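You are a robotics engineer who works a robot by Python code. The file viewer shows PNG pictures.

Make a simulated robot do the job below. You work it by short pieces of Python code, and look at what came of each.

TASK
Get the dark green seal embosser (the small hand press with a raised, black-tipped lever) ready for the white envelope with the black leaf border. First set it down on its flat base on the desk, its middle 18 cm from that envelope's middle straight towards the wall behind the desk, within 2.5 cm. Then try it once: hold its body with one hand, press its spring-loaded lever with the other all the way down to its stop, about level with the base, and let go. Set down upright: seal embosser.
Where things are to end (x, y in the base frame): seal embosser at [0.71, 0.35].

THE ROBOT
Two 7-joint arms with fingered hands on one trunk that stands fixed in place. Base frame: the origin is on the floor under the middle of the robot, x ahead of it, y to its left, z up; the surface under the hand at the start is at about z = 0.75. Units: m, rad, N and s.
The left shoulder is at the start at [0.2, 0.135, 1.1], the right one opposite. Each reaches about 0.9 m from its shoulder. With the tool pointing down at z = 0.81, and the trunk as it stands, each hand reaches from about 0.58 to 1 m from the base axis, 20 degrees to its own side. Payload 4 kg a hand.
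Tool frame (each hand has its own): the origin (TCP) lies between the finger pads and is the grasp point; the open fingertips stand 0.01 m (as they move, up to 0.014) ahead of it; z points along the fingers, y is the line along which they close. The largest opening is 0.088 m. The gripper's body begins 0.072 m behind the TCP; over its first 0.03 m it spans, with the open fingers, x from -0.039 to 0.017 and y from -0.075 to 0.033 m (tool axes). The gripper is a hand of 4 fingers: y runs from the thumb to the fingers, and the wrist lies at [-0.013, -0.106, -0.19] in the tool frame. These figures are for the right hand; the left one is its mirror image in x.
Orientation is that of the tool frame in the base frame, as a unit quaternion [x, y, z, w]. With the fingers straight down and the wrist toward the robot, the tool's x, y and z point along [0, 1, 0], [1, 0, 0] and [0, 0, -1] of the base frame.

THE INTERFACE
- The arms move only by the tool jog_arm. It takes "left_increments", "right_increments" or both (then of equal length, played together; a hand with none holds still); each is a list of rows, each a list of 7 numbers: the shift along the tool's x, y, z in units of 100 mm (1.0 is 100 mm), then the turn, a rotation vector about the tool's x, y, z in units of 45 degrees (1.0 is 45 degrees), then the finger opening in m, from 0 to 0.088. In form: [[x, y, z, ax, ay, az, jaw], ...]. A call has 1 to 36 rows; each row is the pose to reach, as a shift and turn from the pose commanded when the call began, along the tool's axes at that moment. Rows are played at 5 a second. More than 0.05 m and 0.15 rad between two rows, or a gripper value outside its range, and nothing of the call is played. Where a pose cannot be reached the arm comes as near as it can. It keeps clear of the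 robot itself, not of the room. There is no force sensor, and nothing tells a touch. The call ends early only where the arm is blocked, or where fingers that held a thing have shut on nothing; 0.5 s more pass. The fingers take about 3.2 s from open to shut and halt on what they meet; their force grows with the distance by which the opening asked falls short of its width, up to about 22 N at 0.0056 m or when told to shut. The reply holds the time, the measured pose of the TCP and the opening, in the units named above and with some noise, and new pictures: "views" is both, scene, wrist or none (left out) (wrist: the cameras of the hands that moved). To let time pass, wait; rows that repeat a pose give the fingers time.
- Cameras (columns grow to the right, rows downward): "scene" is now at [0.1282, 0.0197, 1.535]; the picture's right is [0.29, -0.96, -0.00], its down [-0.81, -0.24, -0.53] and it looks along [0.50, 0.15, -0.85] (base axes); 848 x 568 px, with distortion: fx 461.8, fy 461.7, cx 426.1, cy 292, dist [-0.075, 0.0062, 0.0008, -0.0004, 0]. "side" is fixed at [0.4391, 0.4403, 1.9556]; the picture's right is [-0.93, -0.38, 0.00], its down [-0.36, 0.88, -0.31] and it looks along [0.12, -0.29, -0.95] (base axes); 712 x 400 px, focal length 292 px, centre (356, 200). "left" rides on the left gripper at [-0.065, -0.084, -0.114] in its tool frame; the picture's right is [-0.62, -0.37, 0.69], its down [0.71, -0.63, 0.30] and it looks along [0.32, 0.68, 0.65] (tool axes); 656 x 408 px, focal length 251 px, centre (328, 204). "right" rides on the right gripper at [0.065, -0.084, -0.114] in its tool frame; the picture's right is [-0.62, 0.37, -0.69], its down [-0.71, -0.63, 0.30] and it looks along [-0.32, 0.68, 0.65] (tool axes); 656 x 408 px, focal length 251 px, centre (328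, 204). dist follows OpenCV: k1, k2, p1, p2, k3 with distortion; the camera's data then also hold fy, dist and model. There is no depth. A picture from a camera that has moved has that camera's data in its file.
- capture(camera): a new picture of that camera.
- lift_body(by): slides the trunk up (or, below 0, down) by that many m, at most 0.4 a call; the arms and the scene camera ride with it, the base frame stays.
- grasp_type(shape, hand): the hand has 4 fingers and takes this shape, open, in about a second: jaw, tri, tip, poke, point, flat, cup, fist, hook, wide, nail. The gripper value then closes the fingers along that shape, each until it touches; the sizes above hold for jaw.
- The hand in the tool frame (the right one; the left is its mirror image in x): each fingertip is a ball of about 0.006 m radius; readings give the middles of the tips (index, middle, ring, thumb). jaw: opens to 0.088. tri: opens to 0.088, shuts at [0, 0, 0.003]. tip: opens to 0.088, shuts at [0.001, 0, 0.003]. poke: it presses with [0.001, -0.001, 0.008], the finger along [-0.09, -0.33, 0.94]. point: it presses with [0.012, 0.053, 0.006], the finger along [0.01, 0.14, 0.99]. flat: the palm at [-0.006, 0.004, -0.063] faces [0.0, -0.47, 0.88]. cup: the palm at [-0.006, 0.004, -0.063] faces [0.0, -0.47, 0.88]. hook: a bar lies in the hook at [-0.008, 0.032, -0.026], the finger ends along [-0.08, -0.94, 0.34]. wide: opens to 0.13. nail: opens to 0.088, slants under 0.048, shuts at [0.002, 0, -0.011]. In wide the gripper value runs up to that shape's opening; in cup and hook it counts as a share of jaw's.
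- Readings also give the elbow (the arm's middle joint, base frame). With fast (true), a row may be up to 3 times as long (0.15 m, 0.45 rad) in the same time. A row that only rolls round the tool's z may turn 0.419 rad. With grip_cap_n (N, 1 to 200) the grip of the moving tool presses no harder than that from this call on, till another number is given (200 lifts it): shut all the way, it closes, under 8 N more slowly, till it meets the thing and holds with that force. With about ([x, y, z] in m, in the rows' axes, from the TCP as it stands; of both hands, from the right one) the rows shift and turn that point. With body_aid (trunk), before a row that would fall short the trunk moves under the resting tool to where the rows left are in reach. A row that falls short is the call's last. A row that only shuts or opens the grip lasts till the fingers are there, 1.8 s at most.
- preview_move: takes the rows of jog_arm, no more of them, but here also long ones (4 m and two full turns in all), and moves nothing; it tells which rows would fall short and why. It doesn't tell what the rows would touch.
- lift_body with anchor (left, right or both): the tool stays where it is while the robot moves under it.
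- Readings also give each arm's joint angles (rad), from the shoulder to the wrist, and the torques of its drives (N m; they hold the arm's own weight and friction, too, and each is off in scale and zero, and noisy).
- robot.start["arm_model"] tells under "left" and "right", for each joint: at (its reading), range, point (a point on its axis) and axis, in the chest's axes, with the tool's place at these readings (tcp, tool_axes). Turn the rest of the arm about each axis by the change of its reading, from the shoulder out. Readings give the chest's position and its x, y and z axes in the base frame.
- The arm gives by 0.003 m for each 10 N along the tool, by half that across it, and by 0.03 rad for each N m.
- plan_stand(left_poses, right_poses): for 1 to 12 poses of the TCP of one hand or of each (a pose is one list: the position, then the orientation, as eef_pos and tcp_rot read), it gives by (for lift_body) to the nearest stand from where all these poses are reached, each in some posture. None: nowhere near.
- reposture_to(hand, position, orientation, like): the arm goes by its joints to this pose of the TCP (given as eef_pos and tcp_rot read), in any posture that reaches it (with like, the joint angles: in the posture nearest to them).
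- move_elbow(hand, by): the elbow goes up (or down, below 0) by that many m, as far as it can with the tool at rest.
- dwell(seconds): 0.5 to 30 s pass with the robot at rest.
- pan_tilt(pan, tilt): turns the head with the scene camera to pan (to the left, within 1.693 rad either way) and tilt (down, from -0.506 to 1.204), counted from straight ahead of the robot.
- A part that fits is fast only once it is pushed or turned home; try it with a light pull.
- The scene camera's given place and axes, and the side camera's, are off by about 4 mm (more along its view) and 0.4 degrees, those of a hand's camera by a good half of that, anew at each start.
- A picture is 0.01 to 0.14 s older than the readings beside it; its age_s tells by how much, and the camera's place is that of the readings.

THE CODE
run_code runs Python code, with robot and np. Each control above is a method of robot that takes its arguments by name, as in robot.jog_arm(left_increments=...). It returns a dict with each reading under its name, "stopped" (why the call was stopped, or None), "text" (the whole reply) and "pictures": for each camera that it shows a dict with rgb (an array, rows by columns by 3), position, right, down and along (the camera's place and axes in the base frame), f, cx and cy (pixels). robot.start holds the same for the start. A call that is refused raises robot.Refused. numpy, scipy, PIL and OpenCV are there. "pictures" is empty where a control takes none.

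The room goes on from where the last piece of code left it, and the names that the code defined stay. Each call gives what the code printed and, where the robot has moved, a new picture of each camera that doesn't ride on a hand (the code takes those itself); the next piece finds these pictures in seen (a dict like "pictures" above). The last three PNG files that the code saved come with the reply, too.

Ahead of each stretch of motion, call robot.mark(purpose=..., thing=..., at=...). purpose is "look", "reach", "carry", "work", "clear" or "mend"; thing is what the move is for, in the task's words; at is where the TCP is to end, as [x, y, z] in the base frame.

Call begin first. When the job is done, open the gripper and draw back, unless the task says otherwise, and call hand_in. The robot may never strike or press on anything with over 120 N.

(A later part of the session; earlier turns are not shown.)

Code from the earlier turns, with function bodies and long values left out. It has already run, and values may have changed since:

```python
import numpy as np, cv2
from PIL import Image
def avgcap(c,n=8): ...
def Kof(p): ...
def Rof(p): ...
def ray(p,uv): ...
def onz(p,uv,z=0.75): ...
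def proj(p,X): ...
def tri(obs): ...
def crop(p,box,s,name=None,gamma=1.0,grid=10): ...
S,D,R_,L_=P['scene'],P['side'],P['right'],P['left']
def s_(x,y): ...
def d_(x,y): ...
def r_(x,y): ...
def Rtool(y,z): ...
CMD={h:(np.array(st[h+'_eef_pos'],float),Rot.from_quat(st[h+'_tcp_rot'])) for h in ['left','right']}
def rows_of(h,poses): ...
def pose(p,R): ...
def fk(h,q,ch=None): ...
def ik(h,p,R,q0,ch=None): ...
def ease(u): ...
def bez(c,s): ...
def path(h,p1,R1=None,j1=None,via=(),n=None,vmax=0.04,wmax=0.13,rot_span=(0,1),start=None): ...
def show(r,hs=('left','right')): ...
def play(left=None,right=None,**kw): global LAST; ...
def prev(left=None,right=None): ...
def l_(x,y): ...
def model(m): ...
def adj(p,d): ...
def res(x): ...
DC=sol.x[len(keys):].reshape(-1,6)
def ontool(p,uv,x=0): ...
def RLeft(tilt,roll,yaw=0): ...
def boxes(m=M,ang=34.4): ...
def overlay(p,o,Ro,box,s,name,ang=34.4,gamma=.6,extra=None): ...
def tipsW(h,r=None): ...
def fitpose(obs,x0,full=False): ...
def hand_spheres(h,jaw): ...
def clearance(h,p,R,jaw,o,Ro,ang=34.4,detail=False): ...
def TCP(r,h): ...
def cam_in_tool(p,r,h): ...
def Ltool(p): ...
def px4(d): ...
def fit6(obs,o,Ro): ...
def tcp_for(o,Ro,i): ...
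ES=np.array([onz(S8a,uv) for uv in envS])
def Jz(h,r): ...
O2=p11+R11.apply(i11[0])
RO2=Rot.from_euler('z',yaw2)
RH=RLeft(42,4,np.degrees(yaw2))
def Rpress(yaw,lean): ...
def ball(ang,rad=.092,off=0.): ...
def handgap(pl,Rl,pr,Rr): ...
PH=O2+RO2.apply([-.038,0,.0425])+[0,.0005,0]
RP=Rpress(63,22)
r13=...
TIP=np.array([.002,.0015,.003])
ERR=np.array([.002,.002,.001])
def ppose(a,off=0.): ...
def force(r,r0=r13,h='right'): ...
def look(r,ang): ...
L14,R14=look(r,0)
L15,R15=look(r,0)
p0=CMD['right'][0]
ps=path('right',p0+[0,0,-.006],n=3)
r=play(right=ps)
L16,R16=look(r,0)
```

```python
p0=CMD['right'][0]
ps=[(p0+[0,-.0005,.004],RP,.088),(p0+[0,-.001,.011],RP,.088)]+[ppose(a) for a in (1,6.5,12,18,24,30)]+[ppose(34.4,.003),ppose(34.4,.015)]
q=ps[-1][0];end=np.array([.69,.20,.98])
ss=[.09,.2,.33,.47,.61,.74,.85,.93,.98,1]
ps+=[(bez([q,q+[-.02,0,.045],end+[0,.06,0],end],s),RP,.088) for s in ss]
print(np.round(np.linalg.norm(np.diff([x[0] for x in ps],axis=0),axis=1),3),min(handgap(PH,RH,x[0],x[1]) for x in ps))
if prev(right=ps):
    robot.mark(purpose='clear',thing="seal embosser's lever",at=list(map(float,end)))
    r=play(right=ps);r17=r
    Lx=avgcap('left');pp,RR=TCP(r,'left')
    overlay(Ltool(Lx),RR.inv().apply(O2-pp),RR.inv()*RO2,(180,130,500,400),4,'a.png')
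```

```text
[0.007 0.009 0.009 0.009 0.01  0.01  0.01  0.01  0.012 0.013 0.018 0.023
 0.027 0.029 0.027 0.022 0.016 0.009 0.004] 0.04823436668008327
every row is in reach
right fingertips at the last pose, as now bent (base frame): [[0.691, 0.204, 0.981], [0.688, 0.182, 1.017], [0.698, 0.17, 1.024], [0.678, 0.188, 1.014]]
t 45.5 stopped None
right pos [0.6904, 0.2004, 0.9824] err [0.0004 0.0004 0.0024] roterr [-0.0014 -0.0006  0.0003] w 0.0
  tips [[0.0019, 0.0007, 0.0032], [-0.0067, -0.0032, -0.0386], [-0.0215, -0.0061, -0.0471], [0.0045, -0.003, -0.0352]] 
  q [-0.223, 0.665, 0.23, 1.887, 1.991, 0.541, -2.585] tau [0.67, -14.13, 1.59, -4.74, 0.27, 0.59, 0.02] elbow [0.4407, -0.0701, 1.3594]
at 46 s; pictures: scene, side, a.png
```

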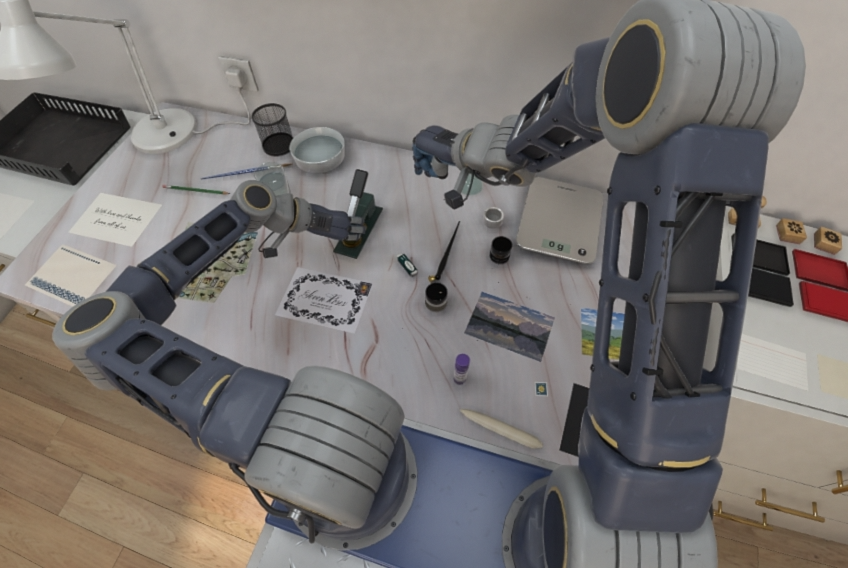

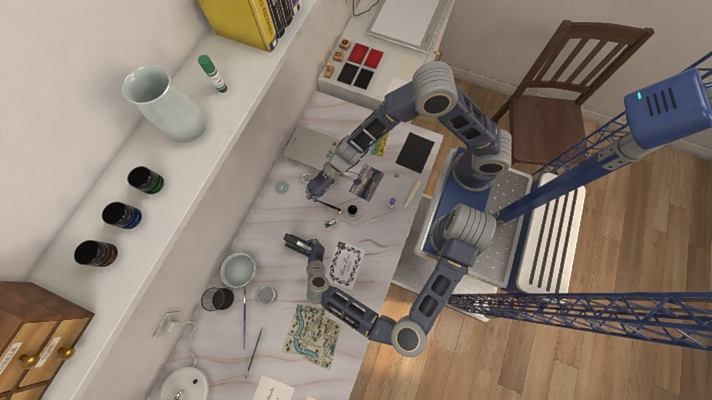

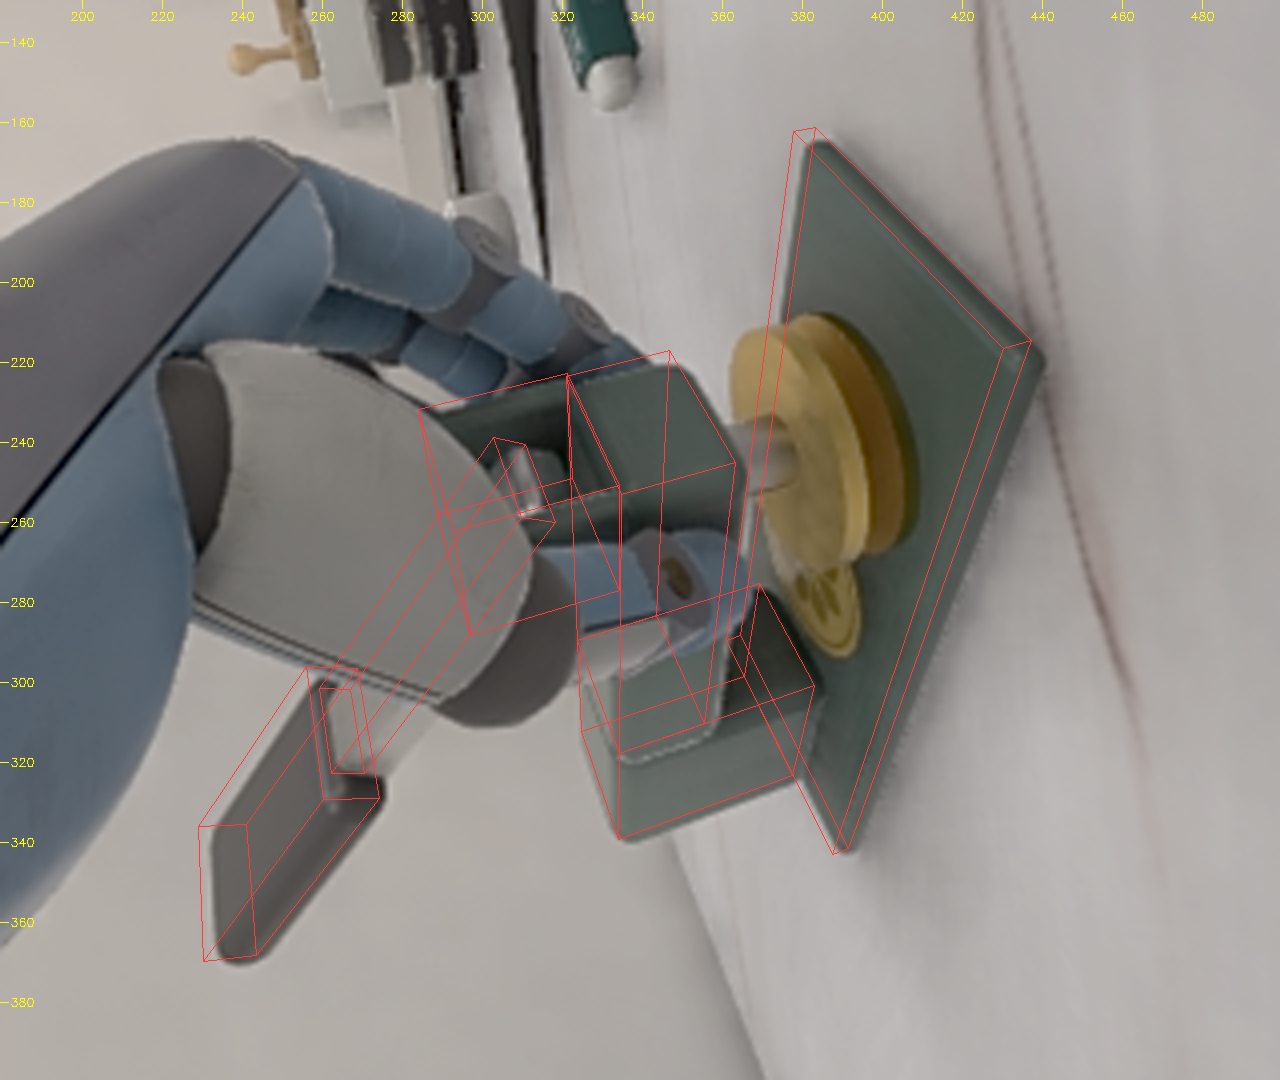

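```python
zH=RH.apply([0,0,1]);end=PH-0.13*zH+[0,.06,.06]
ps=[(PH,RH,.05)]+path('left',end,RH,.088,via=[PH-.09*zH],start=(PH,RH,.05),vmax=.028)
print(np.round([clearance('left',q[0],q[1],.05,O2,RO2) for q in ps],3))
if prev(left=ps):
    robot.mark(purpose='clear',thing='seal embosser',at=list(map(float,end)))
    r=play(left=ps)
    SF=avgcap('scene');DF=avgcap('side')
    overlay(adj(SF,DC[0]),O2,RO2,(260,150,430,345),6,'a.png',gamma=.8)
    Image.fromarray(np.vstack([crop(D,(150,20,460,400),2,None,.8,0),crop(DF,(150,20,460,400),2,None,.8,0)]).reshape(2,760,620,3).transpose(1,0,2,3).reshape(760,1240,3)).save('b.png')
    print('embosser',O2,'from envelope',O2[:2]-ES.mean(0)[:2])
```

```text
[0.012 0.011 0.01  0.009 0.023 0.046 0.07  0.092 0.112 0.128 0.139 0.143]
every row is in reach
left fingertips at the last pose, as now bent (base frame): [[0.583, 0.405, 0.945], [0.593, 0.404, 0.955], [0.601, 0.407, 0.966], [0.588, 0.439, 0.948]]
t 49.3 stopped None
left pos [0.5851, 0.4227, 0.951] err [0.0005 0.0011 0.0006] roterr [ 0.0015  0.0032 -0.0046] w 0.0811
  tips [[-0.0051, 0.0507, 0.0023], [0.009, 0.0498, 0.0035], [0.0225, 0.0498, -0.0001], [-0.0002, -0.0497, 0.0007]] 
  q [1.791, 1.559, 1.559, 1.758, -0.672, 1.08, -2.161] tau [-0.57, -15.52, 7.85, 0.22, 0.43, -0.38, 0.04] elbow [0.1598, 0.4948, 1.0992]
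embosser [0.7091 0.349  0.7515] from envelope [ 0.181  -0.0019]
at 51 s; pictures: scene, side, a.png, b.png
```

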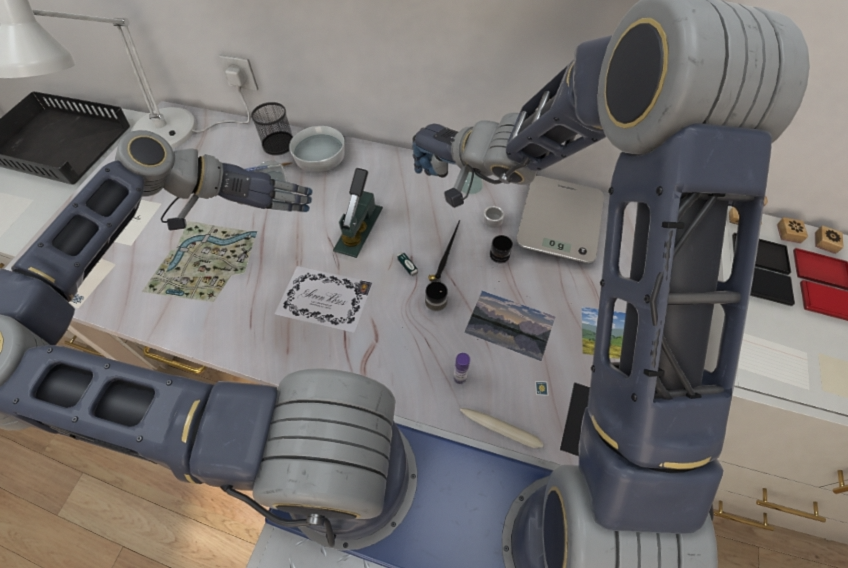

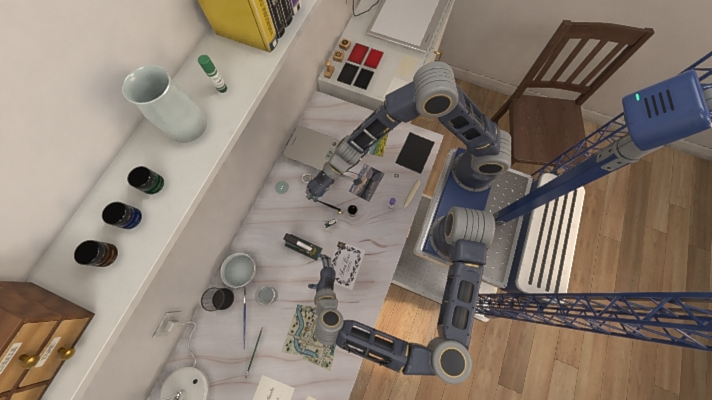

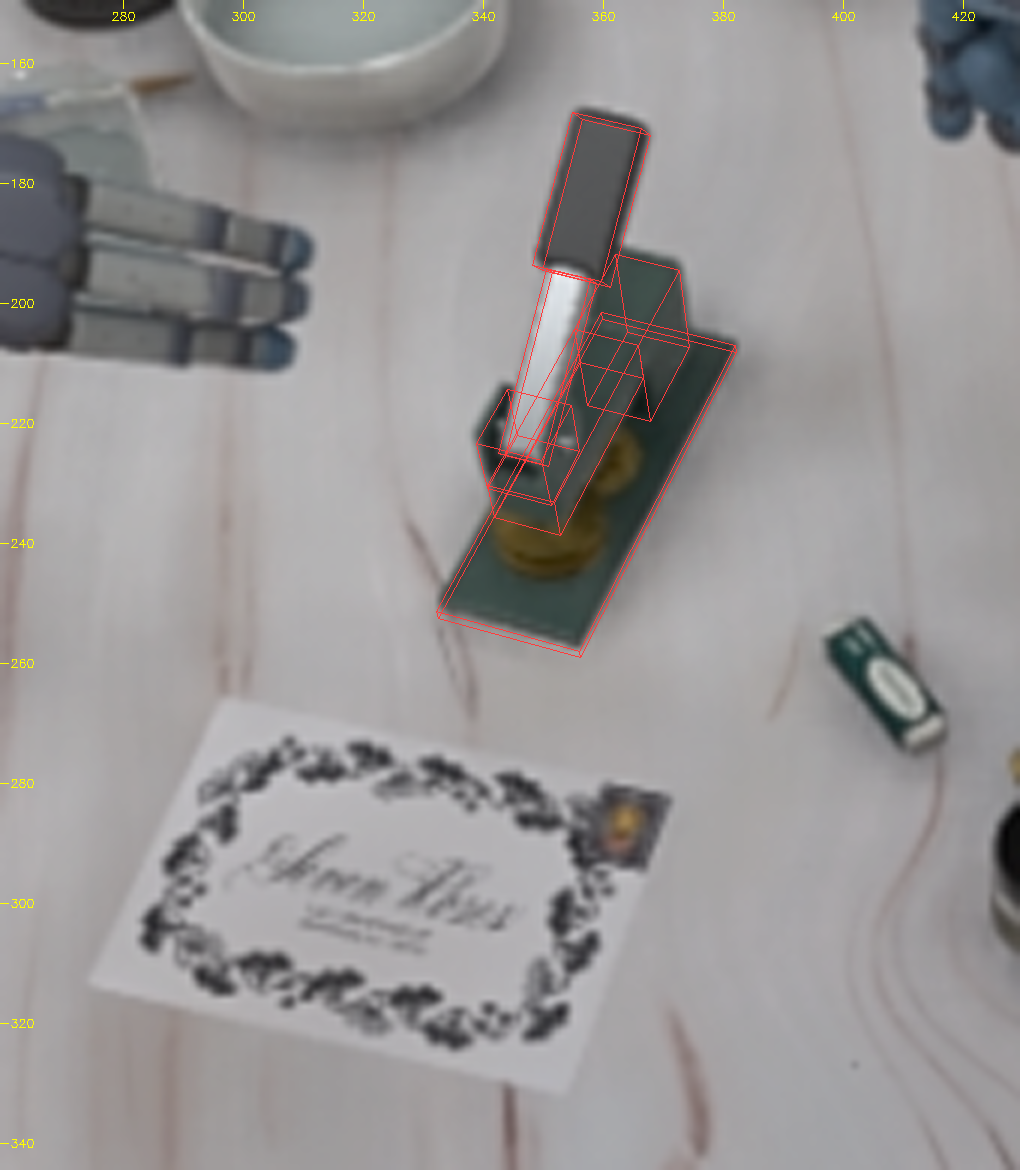

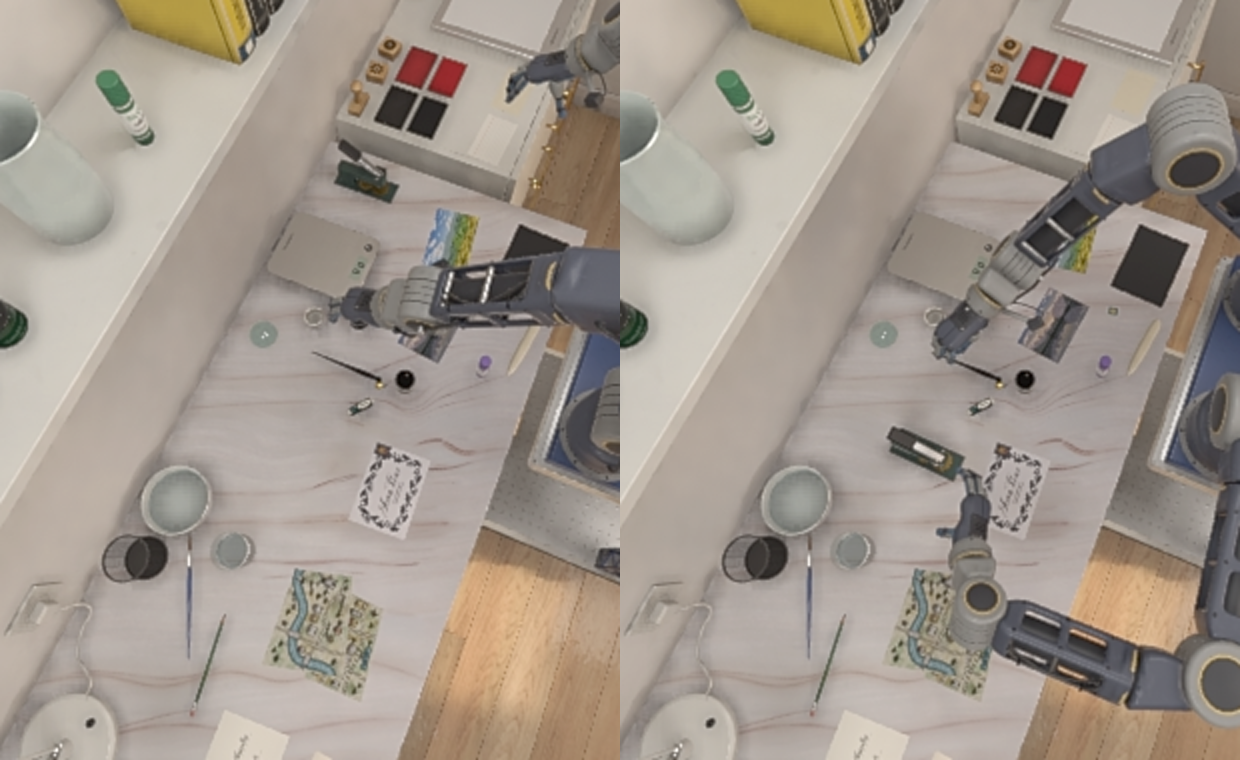

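```python
robot.mark(purpose='clear',thing='seal embosser',at=list(map(float,CMD['right'][0])))
r=robot.grasp_type(shape='jaw',hand='right');show(r)
```

```text
t 51.5 stopped None
left pos [0.5853, 0.4226, 0.9507] err [0.0007 0.001  0.0003] roterr [ 0.0015  0.0032 -0.0046] w 0.0811
  tips [[-0.0051, 0.0507, 0.0023], [0.009, 0.0498, 0.0035], [0.0225, 0.0498, -0.0001], [-0.0002, -0.0497, 0.0007]] 
  q [1.791, 1.559, 1.559, 1.758, -0.674, 1.08, -2.161] tau [-0.49, -15.92, 7.92, 0.18, 0.48, -0.28, 0.04] elbow [0.1589, 0.497, 1.1008]
right pos [0.6903, 0.2005, 0.9823] err [0.0003 0.0005 0.0023] roterr [-0.0014 -0.0006  0.0003] w 0.0809
  tips [[0.0054, 0.0481, 0.0034], [-0.0092, 0.0458, 0.0045], [-0.0233, 0.0432, 0.001], [0.0004, -0.0478, 0.0019]] 
  q [-0.222, 0.66, 0.232, 1.887, 1.979, 0.538, -2.571] tau [0.75, -14.24, 1.68, -5.03, 0.22, 0.67, -0.03] elbow [0.4399, -0.0701, 1.3605]
at 52 s; pictures: scene, side
```

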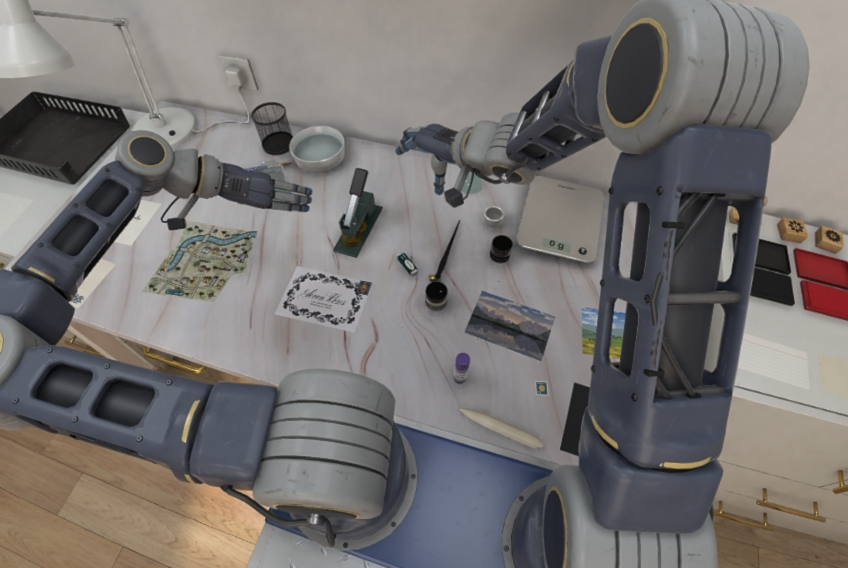

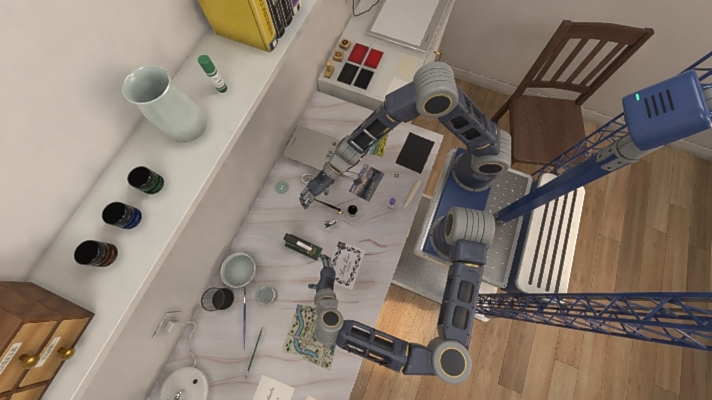

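Request:
hand_in()

```text
Handed in.
```

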